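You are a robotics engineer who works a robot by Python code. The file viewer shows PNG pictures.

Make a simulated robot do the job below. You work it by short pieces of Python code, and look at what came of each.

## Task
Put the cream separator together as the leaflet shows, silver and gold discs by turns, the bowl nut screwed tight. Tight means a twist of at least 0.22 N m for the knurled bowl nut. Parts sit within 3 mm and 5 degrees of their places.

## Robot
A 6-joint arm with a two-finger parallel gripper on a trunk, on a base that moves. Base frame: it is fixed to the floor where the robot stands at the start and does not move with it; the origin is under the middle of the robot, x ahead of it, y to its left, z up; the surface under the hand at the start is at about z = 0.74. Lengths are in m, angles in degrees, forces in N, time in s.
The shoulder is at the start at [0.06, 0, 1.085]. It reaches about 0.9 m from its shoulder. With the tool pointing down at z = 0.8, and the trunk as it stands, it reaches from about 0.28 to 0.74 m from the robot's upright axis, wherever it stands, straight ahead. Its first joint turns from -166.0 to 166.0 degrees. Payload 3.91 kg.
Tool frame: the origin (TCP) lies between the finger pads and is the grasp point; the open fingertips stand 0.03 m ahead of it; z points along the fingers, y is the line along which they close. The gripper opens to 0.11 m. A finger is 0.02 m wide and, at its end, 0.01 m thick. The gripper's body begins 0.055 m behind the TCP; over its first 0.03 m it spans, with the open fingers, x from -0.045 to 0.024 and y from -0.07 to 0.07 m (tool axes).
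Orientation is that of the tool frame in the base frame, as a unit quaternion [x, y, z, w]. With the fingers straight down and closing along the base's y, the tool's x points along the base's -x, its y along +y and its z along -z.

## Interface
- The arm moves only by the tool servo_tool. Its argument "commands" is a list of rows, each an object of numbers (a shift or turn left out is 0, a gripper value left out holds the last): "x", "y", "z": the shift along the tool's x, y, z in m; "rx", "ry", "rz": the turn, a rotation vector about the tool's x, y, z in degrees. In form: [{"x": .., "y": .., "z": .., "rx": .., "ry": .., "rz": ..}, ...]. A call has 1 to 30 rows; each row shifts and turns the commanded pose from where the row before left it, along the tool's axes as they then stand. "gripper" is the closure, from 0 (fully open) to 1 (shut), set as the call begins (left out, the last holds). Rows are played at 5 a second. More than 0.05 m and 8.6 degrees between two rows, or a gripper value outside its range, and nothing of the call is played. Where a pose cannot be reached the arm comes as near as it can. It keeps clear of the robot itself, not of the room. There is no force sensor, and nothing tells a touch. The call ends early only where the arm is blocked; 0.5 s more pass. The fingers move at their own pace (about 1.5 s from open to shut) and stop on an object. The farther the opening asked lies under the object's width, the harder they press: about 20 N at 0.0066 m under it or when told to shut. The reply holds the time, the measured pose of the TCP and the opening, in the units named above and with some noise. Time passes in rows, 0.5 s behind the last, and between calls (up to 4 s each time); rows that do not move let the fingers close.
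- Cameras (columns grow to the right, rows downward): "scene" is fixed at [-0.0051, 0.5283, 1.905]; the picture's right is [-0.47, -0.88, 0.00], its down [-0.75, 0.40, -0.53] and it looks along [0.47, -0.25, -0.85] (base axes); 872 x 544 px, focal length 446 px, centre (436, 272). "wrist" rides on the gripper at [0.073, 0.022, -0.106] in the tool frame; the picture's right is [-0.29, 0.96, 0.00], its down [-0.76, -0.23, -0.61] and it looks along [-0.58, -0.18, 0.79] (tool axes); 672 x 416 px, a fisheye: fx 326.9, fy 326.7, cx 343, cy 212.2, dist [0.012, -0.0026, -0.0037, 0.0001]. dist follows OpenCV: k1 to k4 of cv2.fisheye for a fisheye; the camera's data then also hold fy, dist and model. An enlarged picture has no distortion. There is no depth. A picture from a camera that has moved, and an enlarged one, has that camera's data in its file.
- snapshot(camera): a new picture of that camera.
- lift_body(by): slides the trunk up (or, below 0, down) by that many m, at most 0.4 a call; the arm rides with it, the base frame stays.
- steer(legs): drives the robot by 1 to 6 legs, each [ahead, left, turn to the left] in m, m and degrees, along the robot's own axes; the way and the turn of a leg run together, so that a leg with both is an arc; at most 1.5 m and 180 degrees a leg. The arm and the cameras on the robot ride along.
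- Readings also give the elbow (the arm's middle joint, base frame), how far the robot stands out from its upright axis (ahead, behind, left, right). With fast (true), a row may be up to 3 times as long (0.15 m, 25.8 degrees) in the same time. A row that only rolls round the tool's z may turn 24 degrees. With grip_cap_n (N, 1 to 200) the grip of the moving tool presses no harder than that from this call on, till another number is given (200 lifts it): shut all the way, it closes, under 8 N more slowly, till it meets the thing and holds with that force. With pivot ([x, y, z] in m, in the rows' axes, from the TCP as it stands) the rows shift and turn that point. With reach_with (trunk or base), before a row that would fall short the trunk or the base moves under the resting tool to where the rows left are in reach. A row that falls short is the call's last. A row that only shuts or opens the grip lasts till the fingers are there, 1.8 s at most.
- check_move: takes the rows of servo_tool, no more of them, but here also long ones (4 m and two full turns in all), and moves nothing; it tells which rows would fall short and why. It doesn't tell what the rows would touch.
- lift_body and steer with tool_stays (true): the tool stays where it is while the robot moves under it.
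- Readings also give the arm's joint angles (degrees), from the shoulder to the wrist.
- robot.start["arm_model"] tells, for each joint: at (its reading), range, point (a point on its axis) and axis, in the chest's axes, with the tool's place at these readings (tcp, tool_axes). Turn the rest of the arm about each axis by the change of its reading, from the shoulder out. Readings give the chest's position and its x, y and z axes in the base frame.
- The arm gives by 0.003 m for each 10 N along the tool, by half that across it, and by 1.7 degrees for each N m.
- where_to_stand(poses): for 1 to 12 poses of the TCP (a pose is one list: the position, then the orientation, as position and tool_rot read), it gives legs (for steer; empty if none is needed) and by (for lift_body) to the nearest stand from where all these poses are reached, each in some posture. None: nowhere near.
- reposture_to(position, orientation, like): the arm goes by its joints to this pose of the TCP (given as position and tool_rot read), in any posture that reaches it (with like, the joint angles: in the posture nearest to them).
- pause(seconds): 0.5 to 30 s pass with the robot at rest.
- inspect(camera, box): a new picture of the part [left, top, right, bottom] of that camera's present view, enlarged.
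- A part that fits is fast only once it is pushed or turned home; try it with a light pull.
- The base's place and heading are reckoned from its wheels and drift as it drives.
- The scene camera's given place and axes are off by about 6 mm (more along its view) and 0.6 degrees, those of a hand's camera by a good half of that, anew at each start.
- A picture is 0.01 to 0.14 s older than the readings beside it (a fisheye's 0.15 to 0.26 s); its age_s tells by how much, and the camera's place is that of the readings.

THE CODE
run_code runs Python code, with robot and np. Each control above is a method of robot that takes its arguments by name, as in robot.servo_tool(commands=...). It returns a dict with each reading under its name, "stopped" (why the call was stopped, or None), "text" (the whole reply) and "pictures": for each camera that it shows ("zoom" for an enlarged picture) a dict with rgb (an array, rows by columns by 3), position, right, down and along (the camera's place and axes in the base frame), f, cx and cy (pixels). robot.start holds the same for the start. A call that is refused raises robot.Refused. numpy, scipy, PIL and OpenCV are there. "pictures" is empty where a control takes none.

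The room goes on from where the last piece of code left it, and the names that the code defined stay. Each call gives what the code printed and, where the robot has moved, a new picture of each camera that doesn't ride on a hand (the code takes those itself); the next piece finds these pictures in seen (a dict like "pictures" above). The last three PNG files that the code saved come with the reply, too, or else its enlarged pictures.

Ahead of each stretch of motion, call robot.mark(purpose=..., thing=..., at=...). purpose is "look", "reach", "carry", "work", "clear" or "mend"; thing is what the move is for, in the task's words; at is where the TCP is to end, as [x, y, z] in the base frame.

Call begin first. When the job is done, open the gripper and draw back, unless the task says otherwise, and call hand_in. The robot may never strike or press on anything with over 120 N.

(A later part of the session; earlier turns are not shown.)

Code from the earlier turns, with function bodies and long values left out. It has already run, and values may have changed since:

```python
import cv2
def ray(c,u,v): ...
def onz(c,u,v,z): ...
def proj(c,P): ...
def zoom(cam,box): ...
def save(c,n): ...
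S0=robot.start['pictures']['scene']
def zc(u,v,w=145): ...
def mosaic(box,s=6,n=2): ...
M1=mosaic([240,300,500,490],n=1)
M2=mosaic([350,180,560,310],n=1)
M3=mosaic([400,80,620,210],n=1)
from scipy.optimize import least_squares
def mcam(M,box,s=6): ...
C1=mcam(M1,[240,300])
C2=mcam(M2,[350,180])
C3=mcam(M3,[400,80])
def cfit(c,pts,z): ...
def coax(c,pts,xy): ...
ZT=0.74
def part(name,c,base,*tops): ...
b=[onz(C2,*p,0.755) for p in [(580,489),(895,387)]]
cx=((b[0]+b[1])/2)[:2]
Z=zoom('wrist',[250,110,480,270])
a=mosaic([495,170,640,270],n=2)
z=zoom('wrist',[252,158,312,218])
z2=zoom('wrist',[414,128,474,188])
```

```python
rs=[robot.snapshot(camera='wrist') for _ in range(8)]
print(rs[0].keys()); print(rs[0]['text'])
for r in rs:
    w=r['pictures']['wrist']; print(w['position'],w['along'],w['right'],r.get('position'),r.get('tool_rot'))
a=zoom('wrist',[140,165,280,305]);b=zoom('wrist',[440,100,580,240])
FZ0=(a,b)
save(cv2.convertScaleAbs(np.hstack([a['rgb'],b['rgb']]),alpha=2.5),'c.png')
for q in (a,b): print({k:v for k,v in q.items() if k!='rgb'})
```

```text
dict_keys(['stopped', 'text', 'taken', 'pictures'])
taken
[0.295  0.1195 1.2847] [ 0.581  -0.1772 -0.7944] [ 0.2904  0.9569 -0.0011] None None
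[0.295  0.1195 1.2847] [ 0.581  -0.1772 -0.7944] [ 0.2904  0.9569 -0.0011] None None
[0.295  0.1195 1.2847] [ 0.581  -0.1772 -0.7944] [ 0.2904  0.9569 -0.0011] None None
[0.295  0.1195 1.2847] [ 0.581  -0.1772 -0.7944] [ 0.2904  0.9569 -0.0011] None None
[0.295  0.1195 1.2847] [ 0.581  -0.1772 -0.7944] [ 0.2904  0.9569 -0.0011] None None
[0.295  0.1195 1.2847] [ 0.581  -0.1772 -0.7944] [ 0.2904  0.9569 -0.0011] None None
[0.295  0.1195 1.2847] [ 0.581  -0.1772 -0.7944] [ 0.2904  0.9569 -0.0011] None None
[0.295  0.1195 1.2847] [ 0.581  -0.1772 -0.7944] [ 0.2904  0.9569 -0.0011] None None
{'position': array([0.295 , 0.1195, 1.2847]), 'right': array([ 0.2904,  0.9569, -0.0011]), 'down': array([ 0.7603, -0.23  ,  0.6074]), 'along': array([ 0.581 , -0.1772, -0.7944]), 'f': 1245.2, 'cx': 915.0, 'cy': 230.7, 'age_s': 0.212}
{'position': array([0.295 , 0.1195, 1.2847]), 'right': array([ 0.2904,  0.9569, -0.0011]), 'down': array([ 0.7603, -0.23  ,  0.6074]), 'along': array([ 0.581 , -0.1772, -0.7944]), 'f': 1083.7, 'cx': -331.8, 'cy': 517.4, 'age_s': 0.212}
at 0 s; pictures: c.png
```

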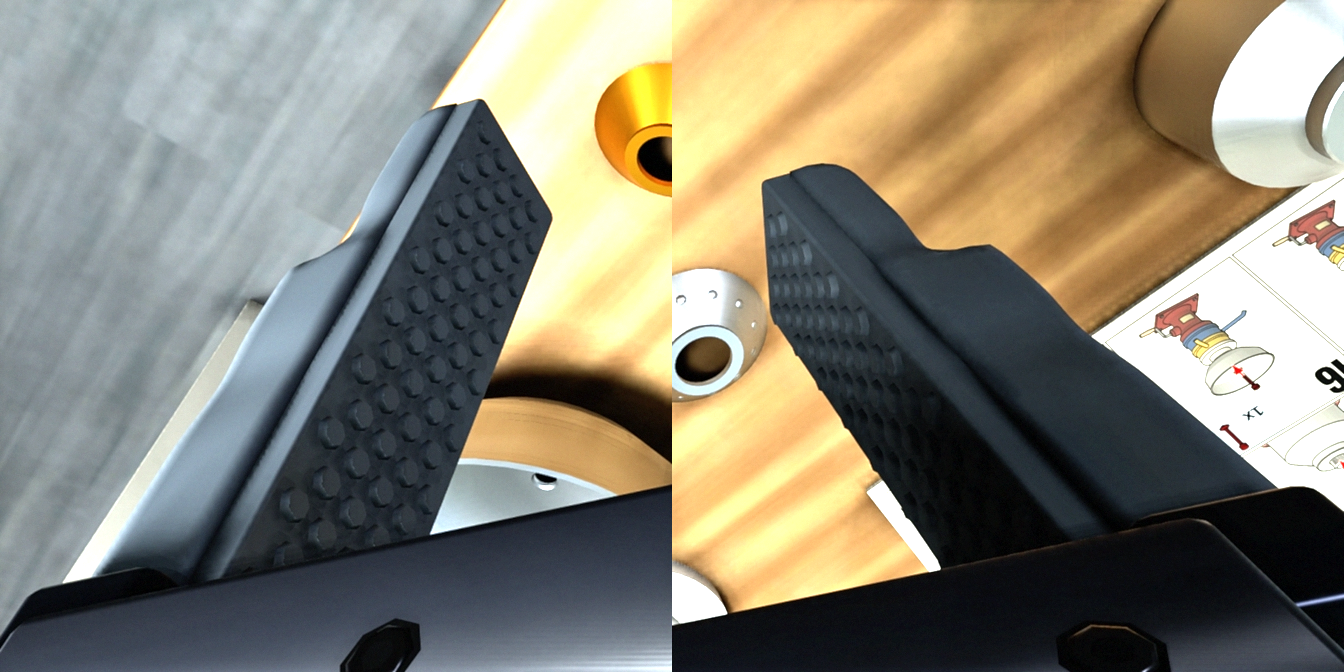

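```python
src_lib = r'''
import numpy as np, cv2
from scipy.optimize import least_squares
from scipy import ndimage as ndi
from scipy.spatial.transform import Rotation as Rot
CAL={'scene':np.zeros(6),'wrist':np.zeros(6)}
def camR(c):
    R=np.stack([c['right'],c['down'],c['along']],1).astype(float)
    U,_,Vt=np.linalg.svd(R); return U@Vt
def corr(c,e=None):
    e=CAL[c['kind']] if e is None else e
    R=c['R0']; d=dict(c); R2=R@Rot.from_rotvec(e[3:]).as_matrix()
    d['position']=c['p0']+R@e[:3]; d['right'],d['down'],d['along']=R2.T; return d
def mk(c,kind,st=None):
    c=dict(c); c['kind']=kind; c['R0']=camR(c); c['p0']=np.array(c['position'],float)
    if st is not None: c['st']=st
    return c
def rays(c,uv):
    uv=np.asarray(uv,float).reshape(-1,2)
    if c.get('model')=='fisheye':
        K=np.array([[c['f'],0,c['cx']],[0,c['fy'],c['cy']],[0,0,1]])
        xy=cv2.fisheye.undistortPoints(uv[None],K,np.array(c['dist'],float))[0]
    else: xy=(uv-[c['cx'],c['cy']])/c['f']
    return xy[:,:1]*c['right']+xy[:,1:]*c['down']+c['along']
def onzs(c,uv,z):
    d=rays(c,uv); p=c['position']; return p+d*((z-p[2])/d[:,2])[:,None]
def circ(x,y,z,r,n=120,R=None):
    a=np.arange(n)*2*np.pi/n; P=np.stack([r*np.cos(a),r*np.sin(a),0*a],1)
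    if R is not None: P=P@R.T
    return P+[x,y,z]
def boxhit(o,P,lo,hi):
    d=P-o; d=np.where(abs(d)<1e-9,1e-9,d); t1=(np.array(lo)-o)/d; t2=(np.array(hi)-o)/d
    tn=np.minimum(t1,t2).max(1); tf=np.maximum(t1,t2).min(1); return (tn<tf)&(tn<0.995)&(tf>0)
def gripmask(c,P,m=0.0015):
    if c['kind']!='wrist': return np.ones(len(P),bool)
    s=c['st']; o=(c['position']-s['p'])@s['R']; Q=(P-s['p'])@s['R']; w=s['w']/2
    h=boxhit(o,Q,[-0.045,-0.075,-0.12],[0.024+m,0.075,-0.055+m])
    for g in(1,-1):
        for t,z1 in((0.011,0.03),(0.021,0.012)):
            ys=sorted([g*(w-m),g*(w+t+m)]); h|=boxhit(o,Q,[-0.01-m,ys[0],-0.06],[0.01+m,ys[1],z1+m])
    return ~h
def solidmask(c,P,x,y,z0,prof):
    prof=np.array(prof,float); d=c['position']-P; d/=np.linalg.norm(d,axis=1)[:,None]
    t=np.arange(0.004,0.25,0.001); Q=P[:,None]+d[:,None]*t[None,:,None]
    r=np.hypot(Q[...,0]-x,Q[...,1]-y); zz=Q[...,2]-z0
    return ~(r<np.interp(zz,prof[:,0],prof[:,1],left=0,right=0)).any(1)
def prep(c,s):
    k='g%g'%s
    if k not in c['cache']:
        im=np.sqrt(c['rgb'].astype('f4')/255+0.01)
        c['cache'][k]=cv2.GaussianBlur(im,(0,0),s)
    return c['cache'][k]
def samp(im,uv):
    sh=uv.shape[:-1]; u=uv.reshape(-1,2).astype('f4'); n=len(u); pad=(-n)%1000
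    u=np.vstack([u,np.zeros((pad,2),'f4')]).reshape(-1,1000,2)
    return cv2.remap(im,u[...,0].copy(),u[...,1].copy(),cv2.INTER_LINEAR,borderMode=cv2.BORDER_REPLICATE).reshape(-1,3)[:n].reshape(*sh,3)
def normals(uv):
    t=np.roll(uv,-1,0)-np.roll(uv,1,0); t/=np.linalg.norm(t,axis=1)[:,None]; return np.stack([t[:,1],-t[:,0]],1)
def inimg(c,uv,m=4):
    h,w=c['rgb'].shape[:2]; return (uv[:,0]>m)&(uv[:,0]<w-m)&(uv[:,1]>m)&(uv[:,1]<h-m)
def snap(c,P,vis,k=4,s=1.0,thr=0.008):
    uv=proj(c,P); n=normals(uv); vis=vis&inimg(c,uv); uv=uv[vis]; n=n[vis]
    if len(uv)==0: return np.zeros((0,2))
    t=np.arange(-k-1,k+1.01,0.25); I=samp(prep(c,s),uv[:,None]+n[:,None]*t[None,:,None])
    g=np.linalg.norm(I[:,4:]-I[:,:-4],axis=2); t=t[2:-2]; g=ndi.gaussian_filter1d(g,1.5,axis=1)
    j=g.argmax(1); ok=(j>0)&(j<len(t)-1)&(g.max(1)>thr)
    return (uv+n*t[j][:,None])[ok]
def cres(c,uv,x,y,z,r,R=None):
    ctr=np.array([x,y,z]); nz=np.array([0,0,1.]) if R is None else R[:,2]
    def f(q):
        d=rays(c,q); p=c['position']; return np.linalg.norm(p+d*(((ctr-p)@nz)/(d@nz))[:,None]-ctr,axis=1)
    f0=f(uv); return (f0-r)/np.hypot(f(uv+[1,0])-f0,f(uv+[0,1])-f0)
'''
exec(src_lib)
def mkv(c,kind,st=None):
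    c=mk(c,kind,st); c['cache']={}; return c
ST=None
def upd(r):
    global ST
    ST=dict(p=np.array(r['position']),R=Rot.from_quat(r['tool_rot']).as_matrix(),w=r['gripper_width'],q=r['joint angles'],base=r['robot x, y, heading'],t=r['t'],chest=np.array(r['chest position']),cax=np.array(r['chest axes']))
    return ST
upd(robot.start)
S0=mkv(S0,'scene')
def szoom(P,w=145):
    u,v=proj(corr(S0),np.array(P,float)); h=w*544/872
    u=np.clip(u,w/2+1,871-w/2);v=np.clip(v,h/2+1,543-h/2)
    return mkv(zoom('scene',[u-w/2,v-h/2,u+w/2,v+h/2]),'scene')
def wsnap():
    return mkv(robot.snapshot(camera='wrist')['pictures']['wrist'],'wrist',dict(ST))
def wzoom(P,rad,W=None):
    W=W or wsnap(); c=corr(W); P=np.array(P,float); u,v=proj(c,P)
    h=max(34,327*rad/np.linalg.norm(P-c['position']))
    b=[max(0,u-h),max(0,v-h),min(672,u+h),min(416,v+h)]
    return mkv(zoom('wrist',b),'wrist',dict(ST))
# shapes: circles (z,r) over the part's foot, and the outline
SH={'disc':dict(c=[[0.0005,0.0415],[0.0267,0.0211],[0.0267,0.0154]],prof=[(0,0.0413),(0.0235,0.021),(0.0266,0.021)]),
    'blue':dict(c=[[0.0005,0.0415],[0.034,0.021],[0.034,0.0154]],prof=[(0,0.0413),(0.0235,0.021),(0.0339,0.021)]),
    'distr':dict(c=[[0.001,0.0371],[0.0798,0.0141],[0.0798,0.012]],prof=[(0,0.037),(0.006,0.037),(0.028,0.018),(0.0281,0.014),(0.0797,0.014)]),
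    'hood':dict(c=[[0.098,0.0272],[0.098,0.0116],[0.063,0.0485]],prof=[(0,0.048),(0.063,0.048),(0.088,0.027),(0.0979,0.027)]),
    'ring':dict(c=[[0.02,0.0497],[0.02,0.0427]],prof=[(0,0),(0.001,0)]),
    'sep':dict(c=[[0.1536,0.0413],[0.161,0.0585]],prof=[(0,0.011),(0.26,0.011)]),
    }
PT={'gold1':['disc',0.2005,0.504],'silverA':['disc',0.3021,0.3065],'silverB':['disc',0.4044,0.7051],'blue':['blue',0.399,0.2034],'distr':['distr',0.4456,0.3962],'hood':['hood',0.5368,0.4805],'ring':['ring',0.349,0.5625],
'silverC':['disc',0.6214,0.2138],'silverD':['disc',0.9003,0.2927],'gold2':['disc',0.5873,-0.1122],'gold3':['disc',1.2591,-0.3466],'silverE':['disc',1.039,-0.4813],'gold4':['disc',0.9017,-0.5637],'sep':['sep',0.6418,0.0553]}
def vismask(c,P,sh,x,y,z0):
    return gripmask(c,P)&solidmask(c,P,x,y,z0,sh['prof'])
def coarse(c,sh,x,y,z0,rng=0.012,step=0.0005,s=2.0):
    im=prep(c,s); D=np.arange(-rng,rng+1e-9,step); G=np.stack(np.meshgrid(D,D,indexing='ij'),-1).reshape(-1,2); sc=np.zeros(len(G))
    for z,r in sh['c']:
        P=circ(x,y,z0+z,r,72); v=vismask(c,P,sh,x,y,z0); uv=proj(c,P); n=normals(uv); v&=inimg(c,uv)
        if not v.any(): continue
        Q=P[v][None]+np.c_[G,0*G[:,0]][:,None]; U=proj(c,Q); n=n[v][None]*s
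        g=np.linalg.norm(samp(im,U+n)-samp(im,U-n),axis=2); sc+=np.sqrt(g).sum(1)
    return np.array([x,y])+G[sc.argmax()]
def locate(v,sh,x,y,z0,rng=0.012,k=4,fitz=False):
    c=corr(v); sh=SH[sh] if isinstance(sh,str) else sh
    if rng: x,y=coarse(c,sh,x,y,z0,rng)
    for kk in(k*1.5,k):
        E=[]
        for z,r in sh['c']:
            P=circ(x,y,z0+z,r); E.append(snap(c,P,vismask(c,P,sh,x,y,z0),kk))
        f=lambda p:np.concatenate([cres(c,e,p[0],p[1],(p[2] if fitz else z0)+z,r) for e,(z,r) in zip(E,sh['c']) if len(e)])
        s=least_squares(f,[x,y,z0][:3 if fitz else 2],loss='soft_l1',f_scale=0.7,x_scale=0.001); x,y=s.x[:2]
        if fitz: z0=s.x[2]
    return dict(x=x,y=y,z=z0,E=E,v=v,sh=sh,med=np.median(abs(s.fun)),n=len(s.fun))
def draw(o,crop=True,gain=1.3,size=420):
    c=corr(o['v']); im=cv2.convertScaleAbs(c['rgb'],alpha=gain).copy(); al=[]
    for (z,r),e in zip(o['sh']['c'],o['E']):
        uv=proj(c,circ(o['x'],o['y'],o['z']+z,r,60)); al.append(uv)
        for p in uv: cv2.circle(im,tuple(np.round(p).astype(int).tolist()),1,(0,255,255),-1)
        for p in e: cv2.circle(im,tuple(np.round(p).astype(int).tolist()),0,(255,0,255),-1)
    if crop:
        al=np.vstack(al); m=(al.max(0)+al.min(0))/2; h=(al.max(0)-al.min(0)).max()/2+25; s=size/2/h
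        im=cv2.warpAffine(im,np.array([[s,0,size/2-s*m[0]],[0,s,size/2-s*m[1]]]),(size,size),flags=cv2.INTER_CUBIC)
    return im
def grid(ims,n=4):
    ims=list(ims)
    while len(ims)%n: ims.append(np.zeros_like(ims[0]))
    return np.vstack([np.hstack(ims[i:i+n]) for i in range(0,len(ims),n)])
OBS=[]
for n,(s,x,y) in PT.items():
    if n in('gold2','gold4'): continue
    v=szoom([x,y,0.9 if n=='sep' else 0.76]); o=locate(v,s,x,y,ZT,rng=0.003,k=3); o['name']=n; OBS.append(o); print(n,np.round([o['x'],o['y'],o['med'],o['n']],4))
save(grid([draw(o) for o in OBS]),'a.png')
W=wsnap(); n0=len(OBS)
for n in('gold2','silverC','blue','distr','hood','sep','silverB'):
    s,x,y=PT[n]; v=wzoom([x,y,0.9 if n=='sep' else 0.77],0.1,W); o=locate(v,s,x,y,ZT,rng=0.025,k=4); o['name']=n; OBS.append(o); print(n,np.round([o['x'],o['y'],o['x']-x,o['y']-y,o['med'],o['n']],4))
save(grid([draw(o) for o in OBS[n0:]]),'b.png')
```

```text
gold1 [  0.2008   0.504    0.4935 360.    ]
silverA [  0.3023   0.3066   0.3748 360.    ]
silverB [  0.4047   0.705    0.4234 337.    ]
blue [  0.3997   0.2034   0.4895 360.    ]
distr [  0.446    0.3963   1.1177 249.    ]
hood [  0.5373   0.4807   0.5266 350.    ]
ring [  0.3495   0.5621   0.7428 238.    ]
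silverC [  0.6217   0.214    0.2676 325.    ]
silverD [  0.9006   0.2929   0.3495 284.    ]
gold3 [  1.257   -0.3453   0.2984 276.    ]
silverE [  1.0392  -0.4813   0.3831 284.    ]
sep [  0.6416   0.0557   0.7371 163.    ]
gold2 [  0.5958  -0.1025   0.0085   0.0097   0.4654 331.    ]
silverC [  0.6291   0.2231   0.0077   0.0093   0.6149 303.    ]
blue [  0.4058   0.2128   0.0068   0.0094   0.4834 357.    ]
distr [  0.452    0.4066   0.0064   0.0104   1.2379 251.    ]
hood [  0.5437   0.4878   0.0069   0.0073   0.6263 308.    ]
sep [ 0.6505  0.0638  0.0087  0.0085  1.1095 70.    ]
silverB [  0.4103   0.7153   0.0059   0.0102   0.6339 317.    ]
at 0 s; pictures: a.png, b.png
```

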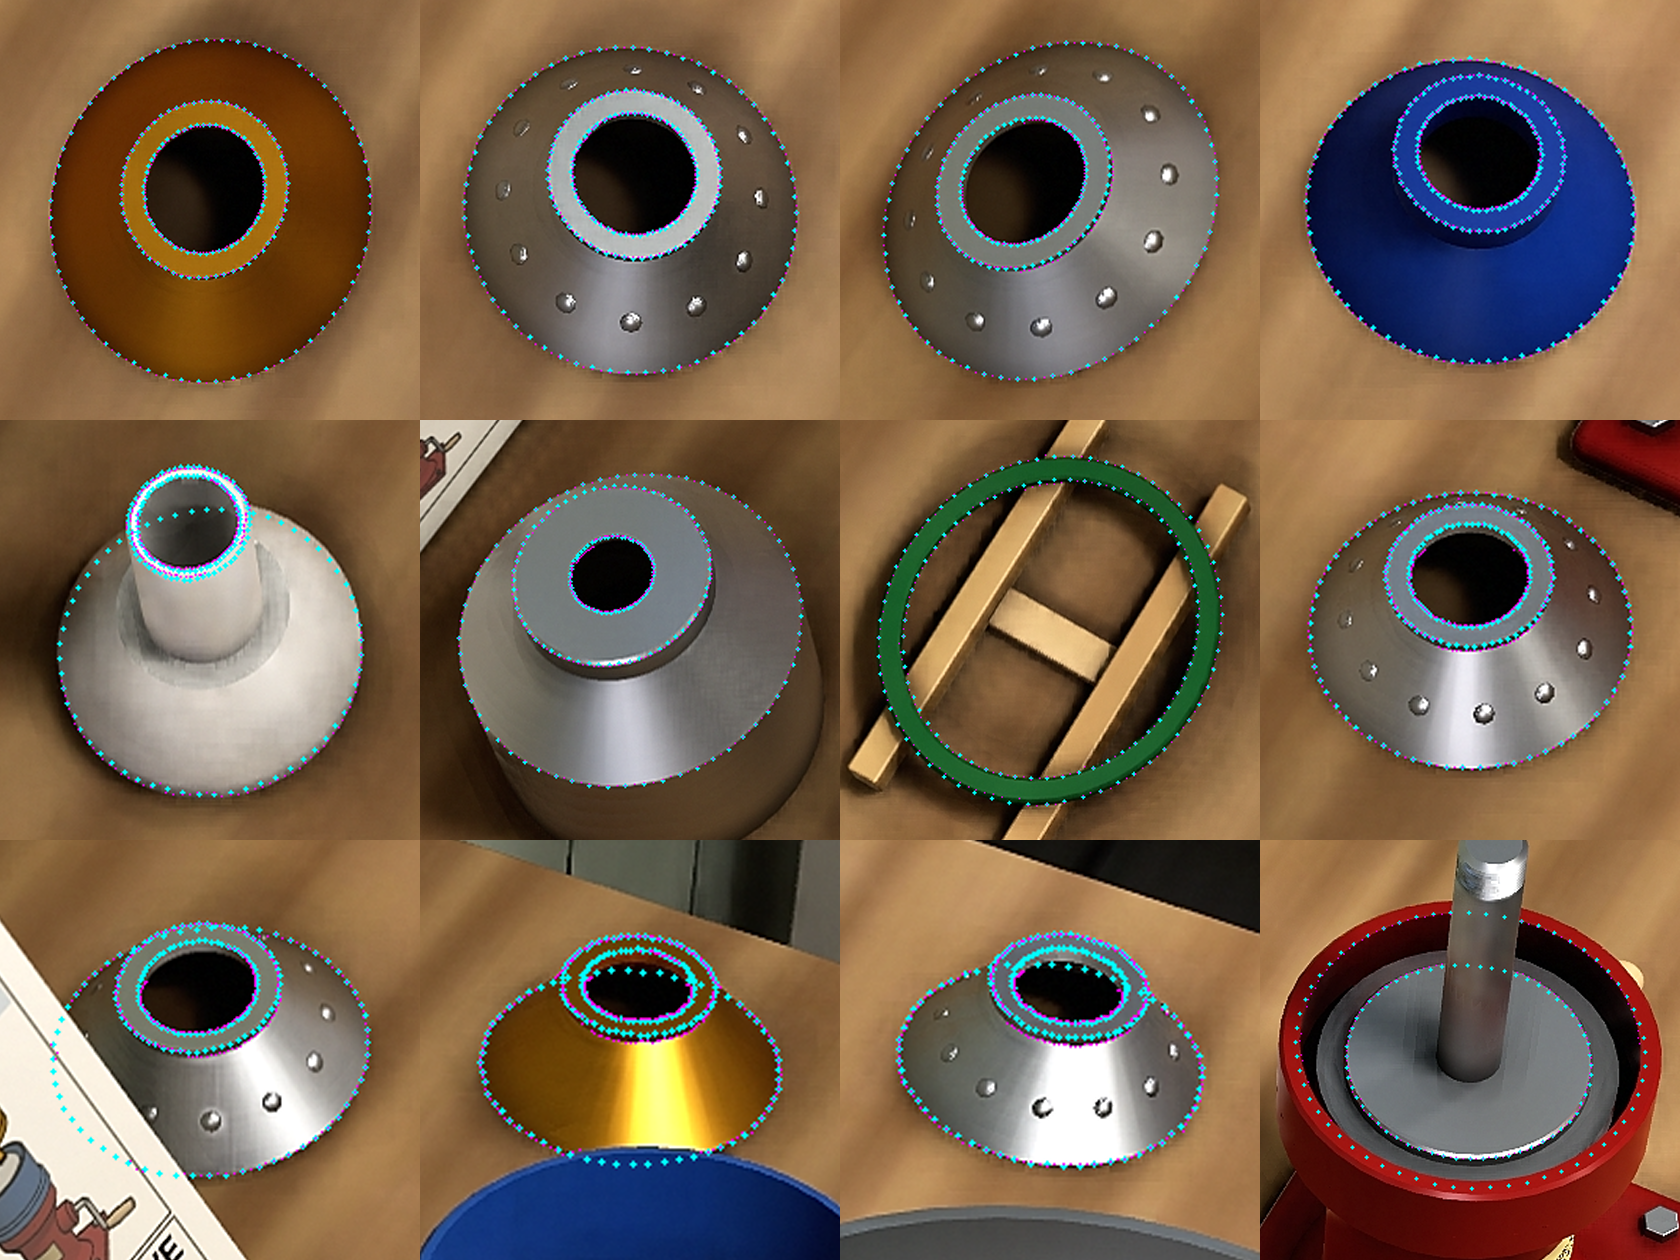

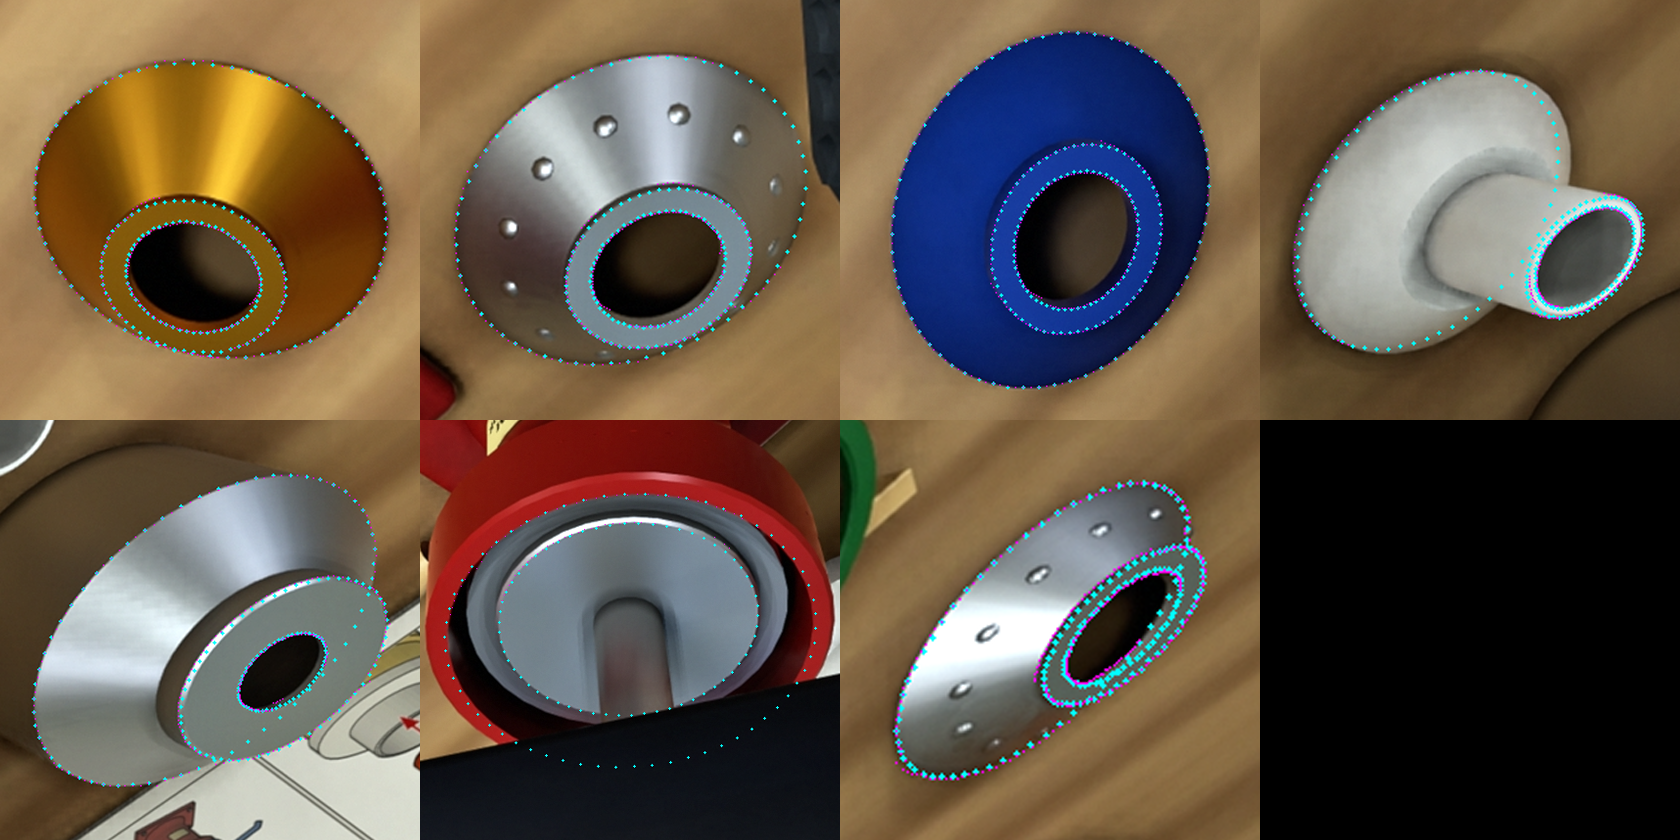

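```python
AM=robot.start['arm_model']
def fk(q):
    R=np.eye(3); t=np.zeros(3)
    for i in range(7):
        a=np.array(AM['axis'][i],float)
        if np.linalg.norm(a)<0.5: continue
        Ri=Rot.from_rotvec(a/np.linalg.norm(a)*np.radians(q[i]-AM['at'][i])).as_matrix(); p=np.array(AM['point'][i])
        t=t+R@(p-Ri@p); R=R@Ri
    return R@np.array(AM['tcp'])+t, R@np.array(AM['tool_axes']).T
JI=[0,1,3,4,5,6]; RG=np.array(AM['range'])
def ik(p,R,chest,cR,q0):
    p=cR.T@(np.array(p)-chest); R=cR.T@R
    def f(x):
        q=np.zeros(7); q[JI]=x; a,b=fk(q); return np.r_[(a-p)*1000,Rot.from_matrix(b@R.T).as_rotvec()*200]
    s=least_squares(f,np.clip(np.array(q0,float)[JI],RG[JI,0]+.1,RG[JI,1]-.1),bounds=(RG[JI,0],RG[JI,1])); q=np.zeros(7); q[JI]=s.x
    return q,np.linalg.norm(s.fun)
def Rz(d): return Rot.from_euler('z',d,degrees=True).as_matrix()
def Ry(d): return Rot.from_euler('y',d,degrees=True).as_matrix()
def Rx(d): return Rot.from_euler('x',d,degrees=True).as_matrix()
RD=np.diag([-1.,1,-1])
def TR(yaw,tilt=0): return Rz(yaw)@RD@Ry(tilt)   # tilt>0: camera side rises
TH=33.9; UU=Rz(TH)[:,0]; VV=Rz(TH)[:,1]
def uv(u,v,z=0): return UU*u+VV*v+[0,0,z]
def touv(p): return np.array([p[0]*UU[0]+p[1]*UU[1],p[0]*VV[0]+p[1]*VV[1]])
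print(TR(0,28))
def pose(p,R): return list(map(float,p))+Rot.from_matrix(R).as_quat().tolist()
for n in('silverD','gold3','silverB'):
    r=robot.where_to_stand(poses=[pose([PT[n][1],PT[n][2],0.795],TR(TH)),pose([0.65,0.06,1.1],TR(TH)),pose([0.65,0.06,0.95],TR(TH))]); print(n,r['text'])
za=zoom('scene',[440,260,872,544])
for z in(0.9,0.92): print([onz(za,*p,z) for p in [(241,270),(420,157),(412,498),(385,420),(425,260)]])
for (u0,v0) in[(0.13,0.05)]:
    ch=uv(u0,v0,1.084)
    for n,p,R in[('ring',[0.355,0.572,0.79],TR(TH+20,28)),('sepring',[0.65,0.063,1.06],TR(0,28)),('sepring',[0.65,0.063,0.93],TR(0,28)),('sepdis',[0.65,0.063,1.11],TR(0))]+[(n,[PT[n][1]+.007,PT[n][2]+.009,z],TR(TH)) for n in('silverA','silverB','gold1','gold2','silverC','distr') for z in(0.795,0.95)]:
        print(n,*ik(p,R,ch,Rz(TH),[0,30,0,80,0,70,0]))
```

```text
[[-0.8829  0.     -0.4695]
 [ 0.      1.      0.    ]
 [ 0.4695  0.     -0.8829]]
silverD legs: [[0.3, 0.15, 0.0]]
by: 0.0
gold3 legs: None
by: None
silverB legs: [[0.225, 0.15, 0.0]]
by: 0.0
[array([0.1376, 0.1814, 0.9   ]), array([ 0.1497, -0.1016,  0.9   ]), array([-0.1382,  0.1616,  0.9   ]), array([-0.0678,  0.1378,  0.9   ]), array([ 0.0456, -0.018 ,  0.9   ])]
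[array([0.1347, 0.1883, 0.92  ]), array([ 0.1466, -0.0891,  0.92  ]), array([-0.1356,  0.1689,  0.92  ]), array([-0.0665,  0.1456,  0.92  ]), array([ 0.0446, -0.0072,  0.92  ])]
ring [-26.8413  74.0481   0.      56.7808   3.273   77.0499   5.3237] 3.124182455086543e-13
sepring [ 41.6358  57.4353   0.      38.4537  -3.9286 111.8374  -8.2885] 3.864026275858096e-13
sepring [41.6427 65.7597  0.     45.5205 -3.6729 96.4793 -7.2463] 2.1119417438780546e-13
sepdis [43.0399 37.5213  0.     60.4112 -0.0295 82.0552 -9.1358] 2.563196015296781e-13
silverA [ -9.3838  50.9483   0.     126.9755  -0.7729   2.0961  10.1562] 2.889515866680117e-13
silverA [ -9.4036  15.7479   0.     127.6854  -0.0475  36.5864   9.4417] 3.582839384349162e-13
silverB [-29.7112  78.7395   0.      39.4281  -0.0232  61.8622  29.7221] 1.2536577487262013e-13
silverB [-29.7169  64.4843   0.      40.0627  -0.0211  75.4829  29.7222] 2.3251602741258457e-13
gold1 [-44.1433  53.9439   0.     104.1301  -0.0346  21.961   44.1755] 2.171433978659022e-12
gold1 [-44.15    30.3273   0.     104.6595  -0.0183  45.0481  44.1629] 3.0108472416066433e-13
gold2 [ 62.207   65.1221   0.      71.3685  -0.0326  43.4871 -62.1834] 1.2719700822757828e-13
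gold2 [ 62.1995  48.1709   0.      71.8569  -0.0259  59.9499 -62.1865] 4.498930286916668e-13
silverC [ 25.2346  62.9645   0.      76.9419  -0.0501  40.0921 -25.1963] 3.2898203366375497e-13
silverC [ 25.2237  45.2623   0.      77.4254  -0.0383  57.3108 -25.203 ] 3.5410475315940715e-13
distr [-4.7901 56.1076  0.     96.5253 -0.0643 27.3841  4.8472] 2.0696007509666416e-13
distr [-4.8024 34.6473  0.     97.0292 -0.0396 48.3406  4.8287] 1.922164053943899e-11
at 0 s; pictures: scene, 079_zoom.png
```

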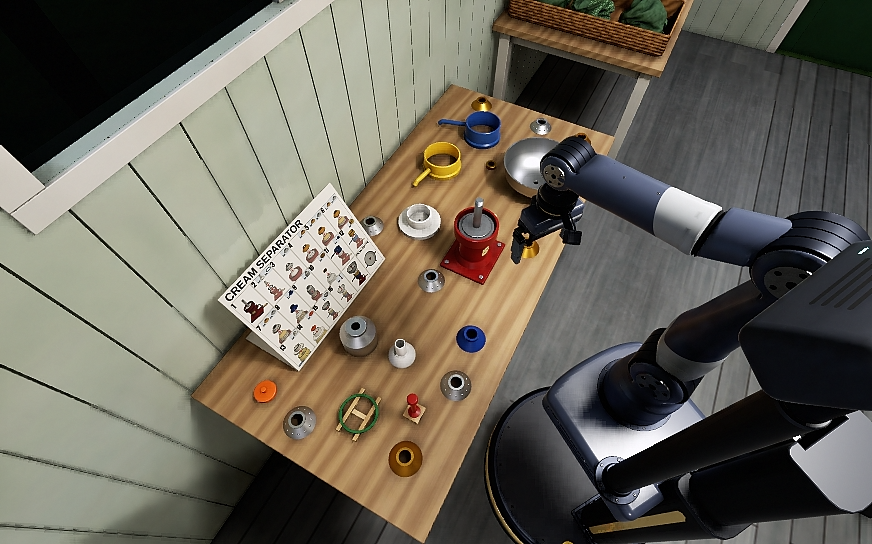

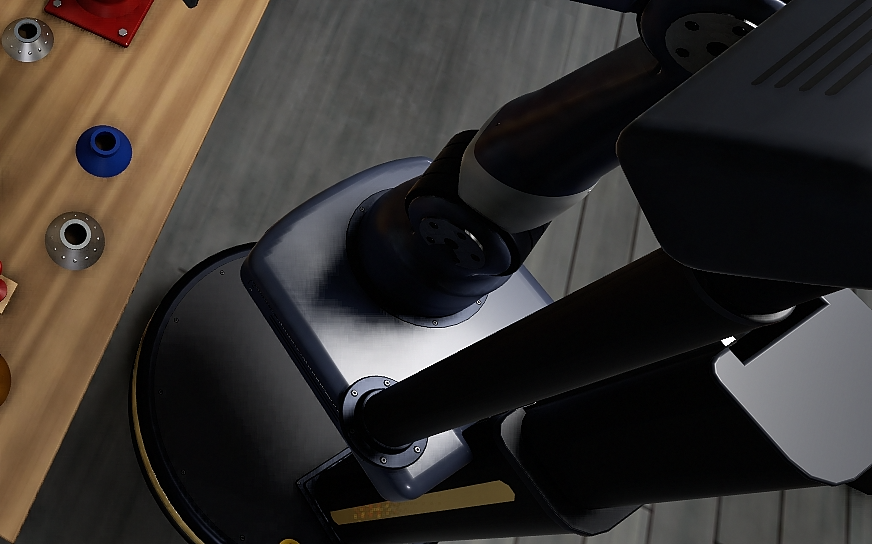

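```python
def leg(d,th):
    t=np.radians(th); k=1 if abs(t)<1e-6 else 2*np.sin(t/2)/t
    a=Rz(-th/2)@np.array([d[0],d[1],0])/k; return [float(a[0]),float(a[1]),float(th)]
d=uv(0.12,0.05); lg=leg(d,TH); print(lg)
endp=d+Rz(TH)@ST['p']
robot.mark(purpose='reach',thing='sealing ring',at=endp.tolist())
r=robot.steer(legs=[lg]); print(r['text']); upd(r); print(endp)
W=wsnap(); save(W,'w.png'); print(W['p0'],W['R0'])
```

```text
[0.10168704423375213, 0.08403279267073302, 33.9]
t: 2.1
position: [0.3284, 0.3926, 1.1779]
tool_rot: [-0.286, 0.958, -0.001, 0.001]
gripper_width: 0.1098
joint angles: [-17.6, 3.3, 0.0, 93.0, -0.1, 83.7, 17.6]
elbow: [0.1216, 0.1399, 1.4513]
trunk travel left (down, up): [-0.525, 0.065]
robot x, y, heading: [0.0789, 0.1101, 33.3]
stands out: [0.415, 0.296, 0.296, 0.296]
chest position: [0.0736, 0.1112, 1.0843]
chest axes: [[0.8371, 0.547, 0.0], [-0.547, 0.8371, -0.0004], [-0.0002, 0.0004, 1.0]]
[0.3209 0.3942 1.1781]
[0.2572 0.3723 1.2847] [[-0.2812  0.7614  0.5841]
 [ 0.9596  0.2247  0.1691]
 [-0.0024  0.6081 -0.7939]]
at 2 s; pictures: scene, w.png
```

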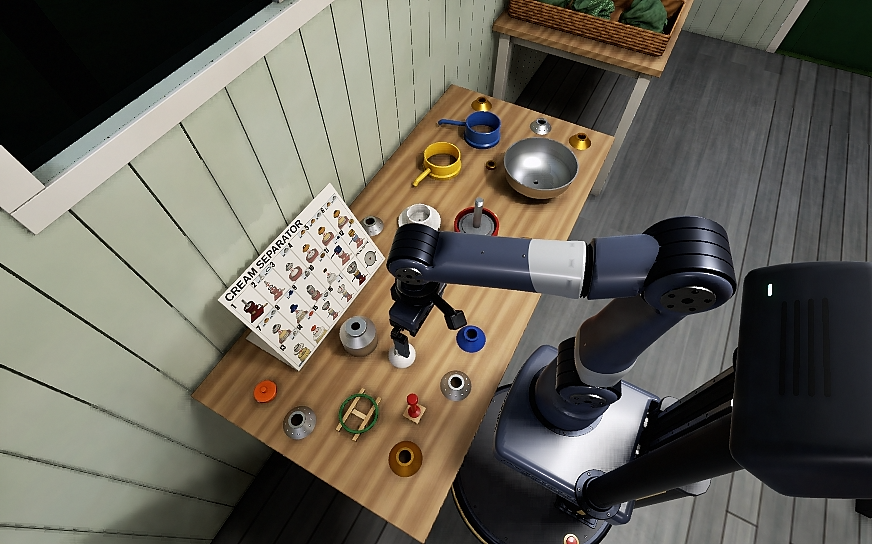

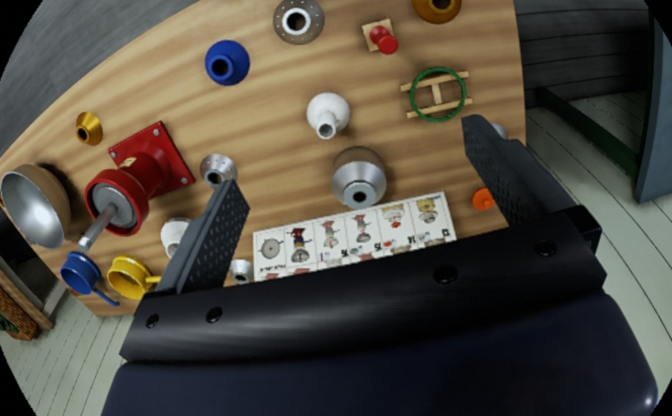

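```python
for o in OBS:
    if o['v']['kind']=='wrist': o['v']['st']['stand']=0
STAND=1
_upd=upd
def upd(r):
    _upd(r); ST['stand']=STAND; return ST
ST['stand']=1
def look(names,W=None,rng=0.012,rad=0.09,k=4,add=True):
    W=W or wsnap(); out=[]
    for n in names:
        s,x,y=PT[n]; zc_=ZT+np.mean([c[0] for c in SH[s]['c']])
        try:
            v=wzoom([x,y,zc_],rad,W); o=locate(v,s,x,y,ZT,rng=rng,k=k); o['name']=n; out.append(o)
            print(n,np.round([o['x'],o['y']],4),'d mm',np.round([(o['x']-x)*1e3,(o['y']-y)*1e3],1),round(o['med'],2),o['n'])
        except Exception as e: print(n,'fail',e)
    if add: OBS.extend(out)
    return out
a=look(['gold2','silverC','blue','distr','hood','sep','silverA','ring','gold1'],W,rng=0.02,rad=0.1)
for n in('gold4',):
    s,x,y=PT[n]; v=szoom([x,y,0.76]); o=locate(v,s,x,y,ZT,rng=0.004,k=3); o['name']=n; OBS.append(o); a.append(o)
save(grid([draw(o) for o in a]),'a.png')
save(mosaic([400,80,620,210],n=1),'m3.png')
```

```text
gold2 [ 0.5955 -0.1045] d mm [8.2 7.7] 0.48 326
silverC [0.631  0.2193] d mm [9.6 5.5] 0.46 186
blue [0.4082 0.21  ] d mm [9.2 6.6] 0.51 360
distr [0.4557 0.4026] d mm [10.1  6.4] 1.37 256
hood [0.5477 0.4856] d mm [10.9  5.1] 0.68 313
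sep [0.6493 0.0604] d mm [7.5 5.1] 1.42 183
silverA [0.3115 0.3138] d mm [9.4 7.3] 0.63 360
ring [0.3607 0.5678] d mm [11.7  5.3] 0.79 214
gold1 [0.2106 0.5118] d mm [10.1  7.8] 0.71 354
at 2 s; pictures: a.png, m3.png
```

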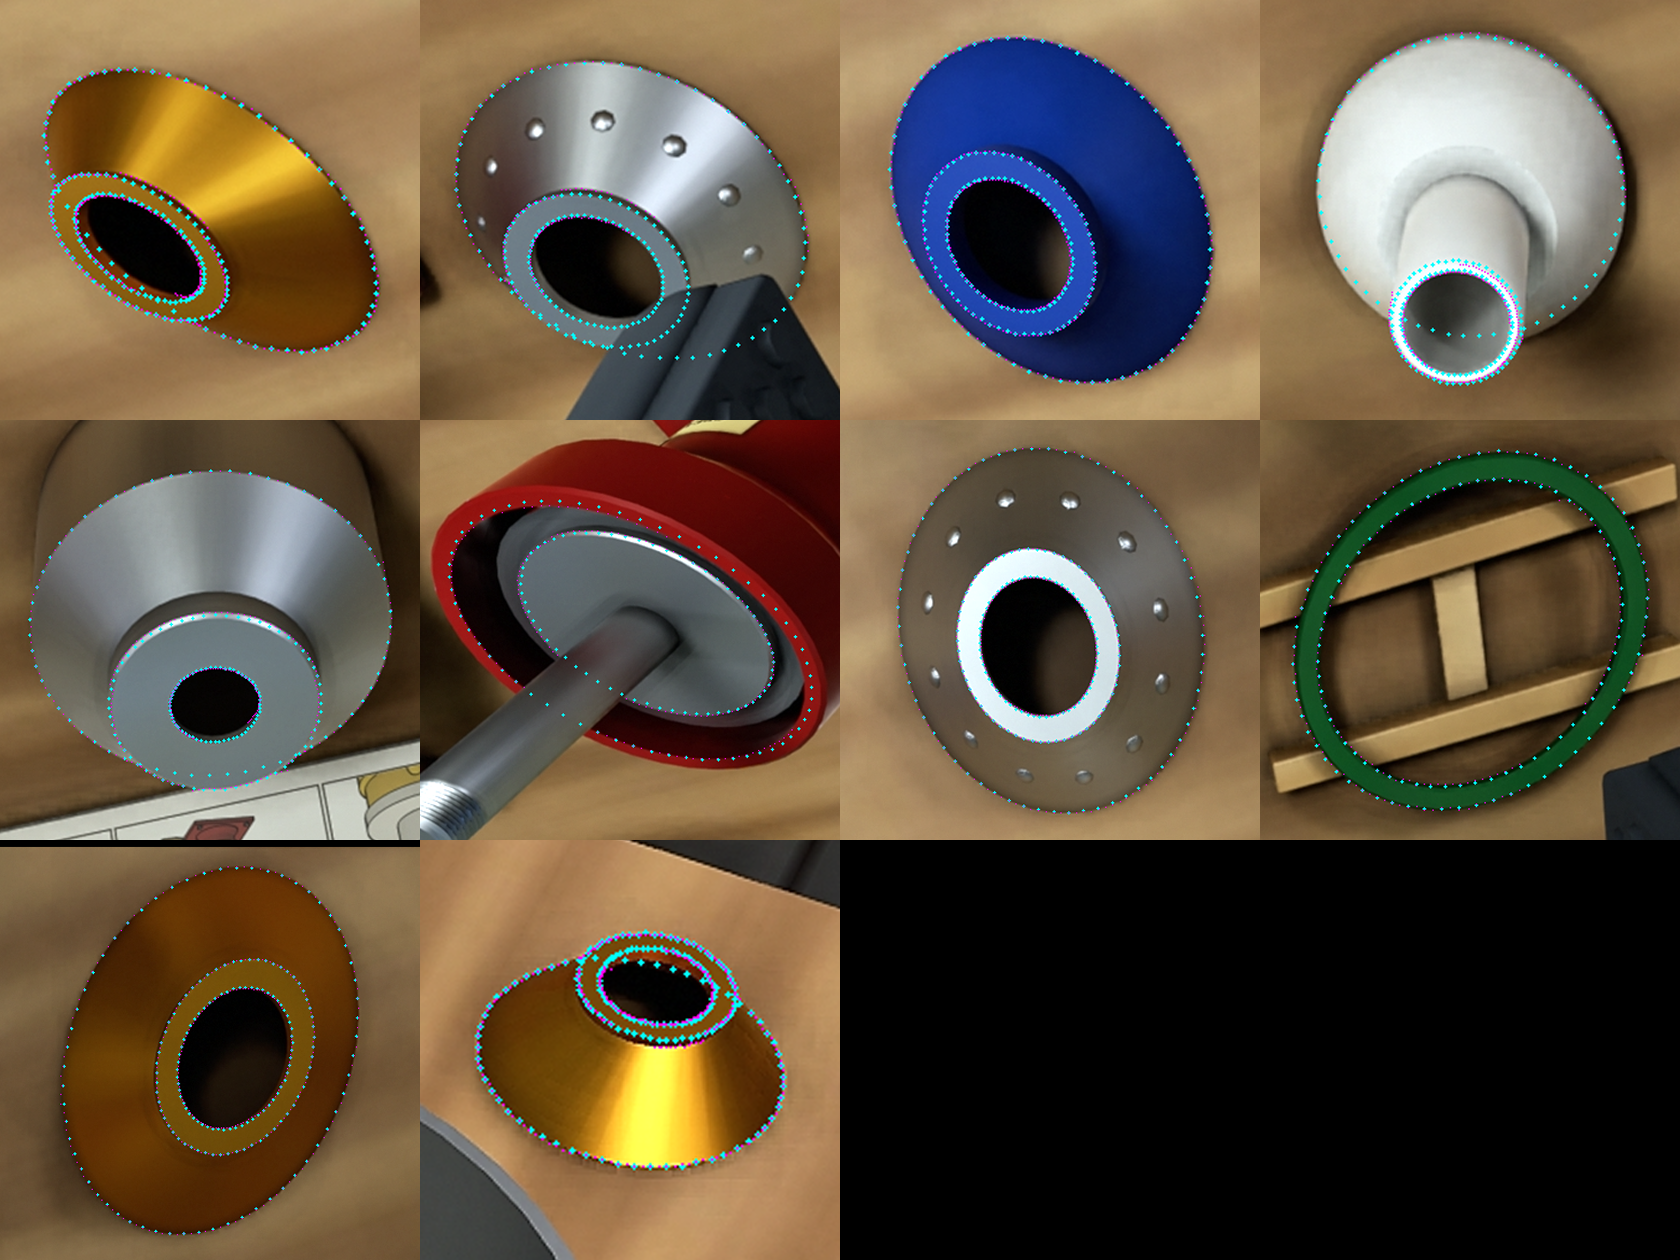

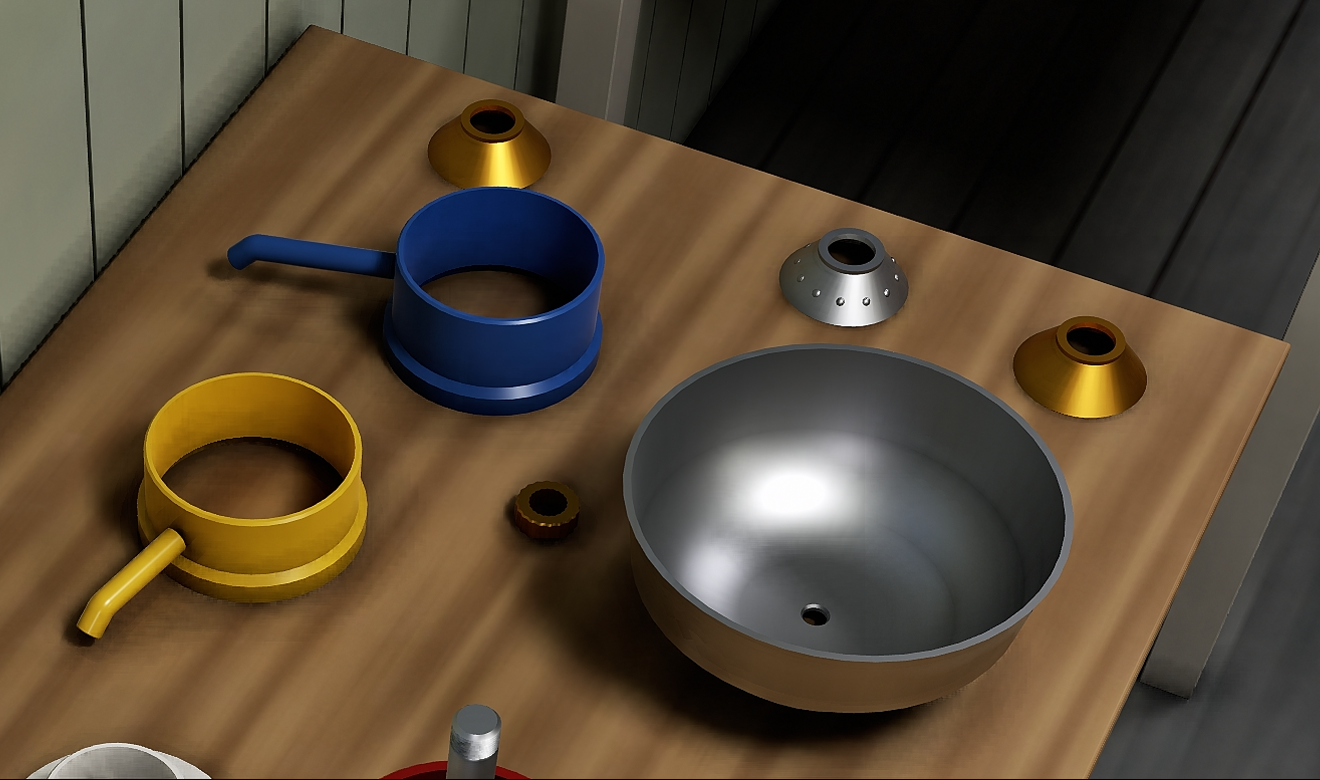

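```python
from scipy.spatial.transform import Slerp
CMD=dict(p=ST['p'].copy(),R=ST['R'].copy())
def rotang(A,B): return np.degrees(np.linalg.norm(Rot.from_matrix(A.T@B).as_rotvec()))
def plan(wps,v=0.22,w=38.,acc=0.6,vend=0.0,rnd=0.04,start=None):
    """wps: list of (p,R or None[,corner radius]); smooth path with rounded corners -> poses, one a row"""
    s0=start or CMD; P=[s0['p']];RR=[s0['R']];rad=[0]
    for q in wps: P.append(np.array(q[0],float)); RR.append(RR[-1] if q[1] is None else q[1]); rad.append(q[2] if len(q)>2 else rnd)
    P=np.array(P); L=np.array([max(np.linalg.norm(P[i+1]-P[i]),rotang(RR[i],RR[i+1])*v/w,1e-5) for i in range(len(P)-1)]); S=np.r_[0,np.cumsum(L)]
    sl=Slerp(S,Rot.from_matrix(RR)); lin=lambda s:np.array([np.interp(s,S,P[:,k]) for k in range(3)])
    def at(s):
        for i in range(1,len(P)-1):
            r=min(rad[i],L[i-1]*(1 if i==1 else .5),L[i]*(1 if i==len(P)-2 else .5))
            if r>0 and abs(s-S[i])<r:
                t=(s-S[i]+r)/2/r; return (1-t)**2*lin(S[i]-r)+2*t*(1-t)*P[i]+t*t*lin(S[i]+r)
        return lin(s)
    T=S[-1]; ss=np.linspace(0,T,2001); m=(ss[1:]+ss[:-1])/2
    vv=np.minimum(v,np.minimum(np.sqrt(2*acc*m),np.sqrt(2*acc*0.5*(T-m)+vend**2))); tt=np.r_[0,np.cumsum(np.diff(ss)/vv)]
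    n=max(1,int(np.ceil(tt[-1]/0.2))); sk=np.interp(np.arange(1,n+1)*tt[-1]/n,tt,ss); sk[-1]=T
    return [(at(s),sl(min(s,T)).as_matrix()) for s in sk]
def torows(ps,start=None):
    s0=start or CMD; p,R=s0['p'],s0['R']; rows=[]
    for q,Q in ps:
        d=R.T@(q-p); a=np.degrees(Rot.from_matrix(R.T@Q).as_rotvec())
        rows.append(dict(zip(('x','y','z','rx','ry','rz'),map(float,np.r_[d,a])))); p,R=q,Q
    return rows
def report(r):
    upd(r); e=(ST['p']-CMD['p'])*1e3; a=np.degrees(Rot.from_matrix(ST['R']@CMD['R'].T).as_rotvec())
    print('t',r['t'],'p',ST['p'],'err mm',e.round(1),'deg',a.round(2),'w',ST['w'],'q',ST['q'],'chest z',ST['chest'][2],'STOPPED '+str(r['stopped']) if r['stopped'] else '')
def play(ps,g=None,cap=None,check=True):
    rows=torows(ps); assert len(rows)<=30,len(rows)
    if g is not None:
        for x in rows: x['gripper']=float(g)
    if check:
        t=robot.check_move(commands=rows)['text']
        if not okcheck(t): print('CHECK',t); raise RuntimeError('check')
    kw={} if cap is None else dict(grip_cap_n=cap)
    r=robot.servo_tool(commands=rows,**kw); CMD['p'],CMD['R']=ps[-1][0].copy(),ps[-1][1].copy(); report(r)
    if r['stopped']: print(r['text']); raise RuntimeError('stopped')
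    return r
def go(wps,g=None,cap=None,**k): return play(plan(wps,**k),g,cap)
def G(w): return float(np.clip(1-w/0.11,0,1))
Rr=TR(TH,28)
ps=plan([([0.375,0.578,0.89],Rr)]); print(len(ps))
print(robot.check_move(commands=torows(ps)))
```

```text
11
{'stopped': None, 'text': 'every row is in reach', 'every row is in reach': '', 'pictures': {}}
at 2 s; pictures: scene
```

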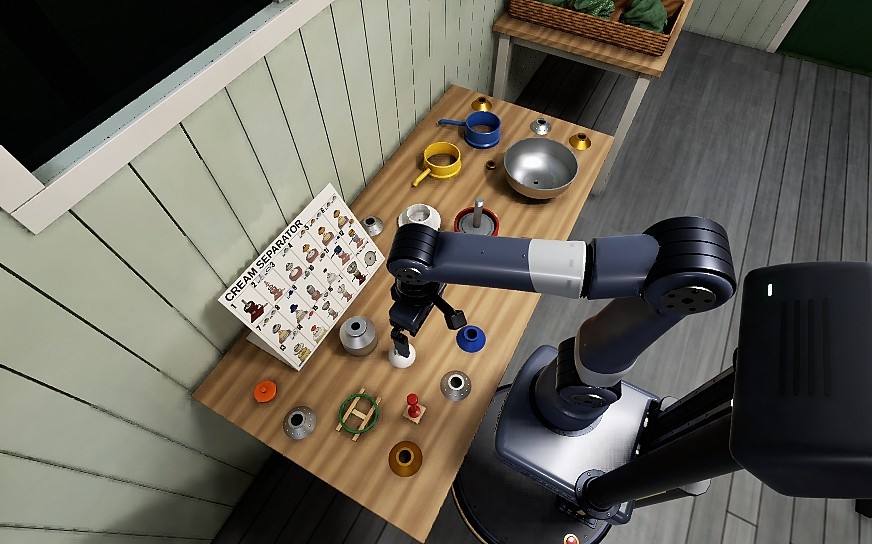

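```python
def okcheck(t): return t.startswith('every row is in reach')
robot.mark(purpose='reach',thing='sealing ring',at=[0.372,0.576,0.785])
r=play(ps)
W=wsnap(); save(W,'w.png')
for n in PT: PT[n][1]+=0.009; PT[n][2]+=0.006
a=look(['ring','gold1','silverA','distr','blue'],W,rng=0.008,rad=0.085)
save(grid([draw(o) for o in a],3),'a.png')
print((W['p0']-ST['p'])@ST['R'],ST['R'].T@W['R0'])
```

```text
t 5.4 p [0.3741 0.5782 0.893 ] err mm [-0.9  0.2  3. ] deg [-0.05  0.29 -0.12] w 0.1098 q [-22.8, 64.1, 0.0, 56.7, 10.5, 85.6, 18.8] chest z 1.0845 
ring [0.3572 0.5681] d mm [-0.8 -0.4] 1.35 199
gold1 [0.2064 0.5103] d mm [-3.1  0.3] 0.8 239
silverA [0.3073 0.3121] d mm [-3.8 -0.4] 0.5 323
distr [0.4519 0.3995] d mm [-2.7 -2.7] 1.38 262
blue [0.4039 0.2077] d mm [-4.1 -1.7] 0.43 301
[ 0.0731  0.0225 -0.1037] [[-0.289  -0.7617 -0.5799]
 [ 0.9573 -0.2304 -0.1744]
 [-0.0008 -0.6056  0.7958]]
at 5 s; pictures: scene, w.png, a.png
```

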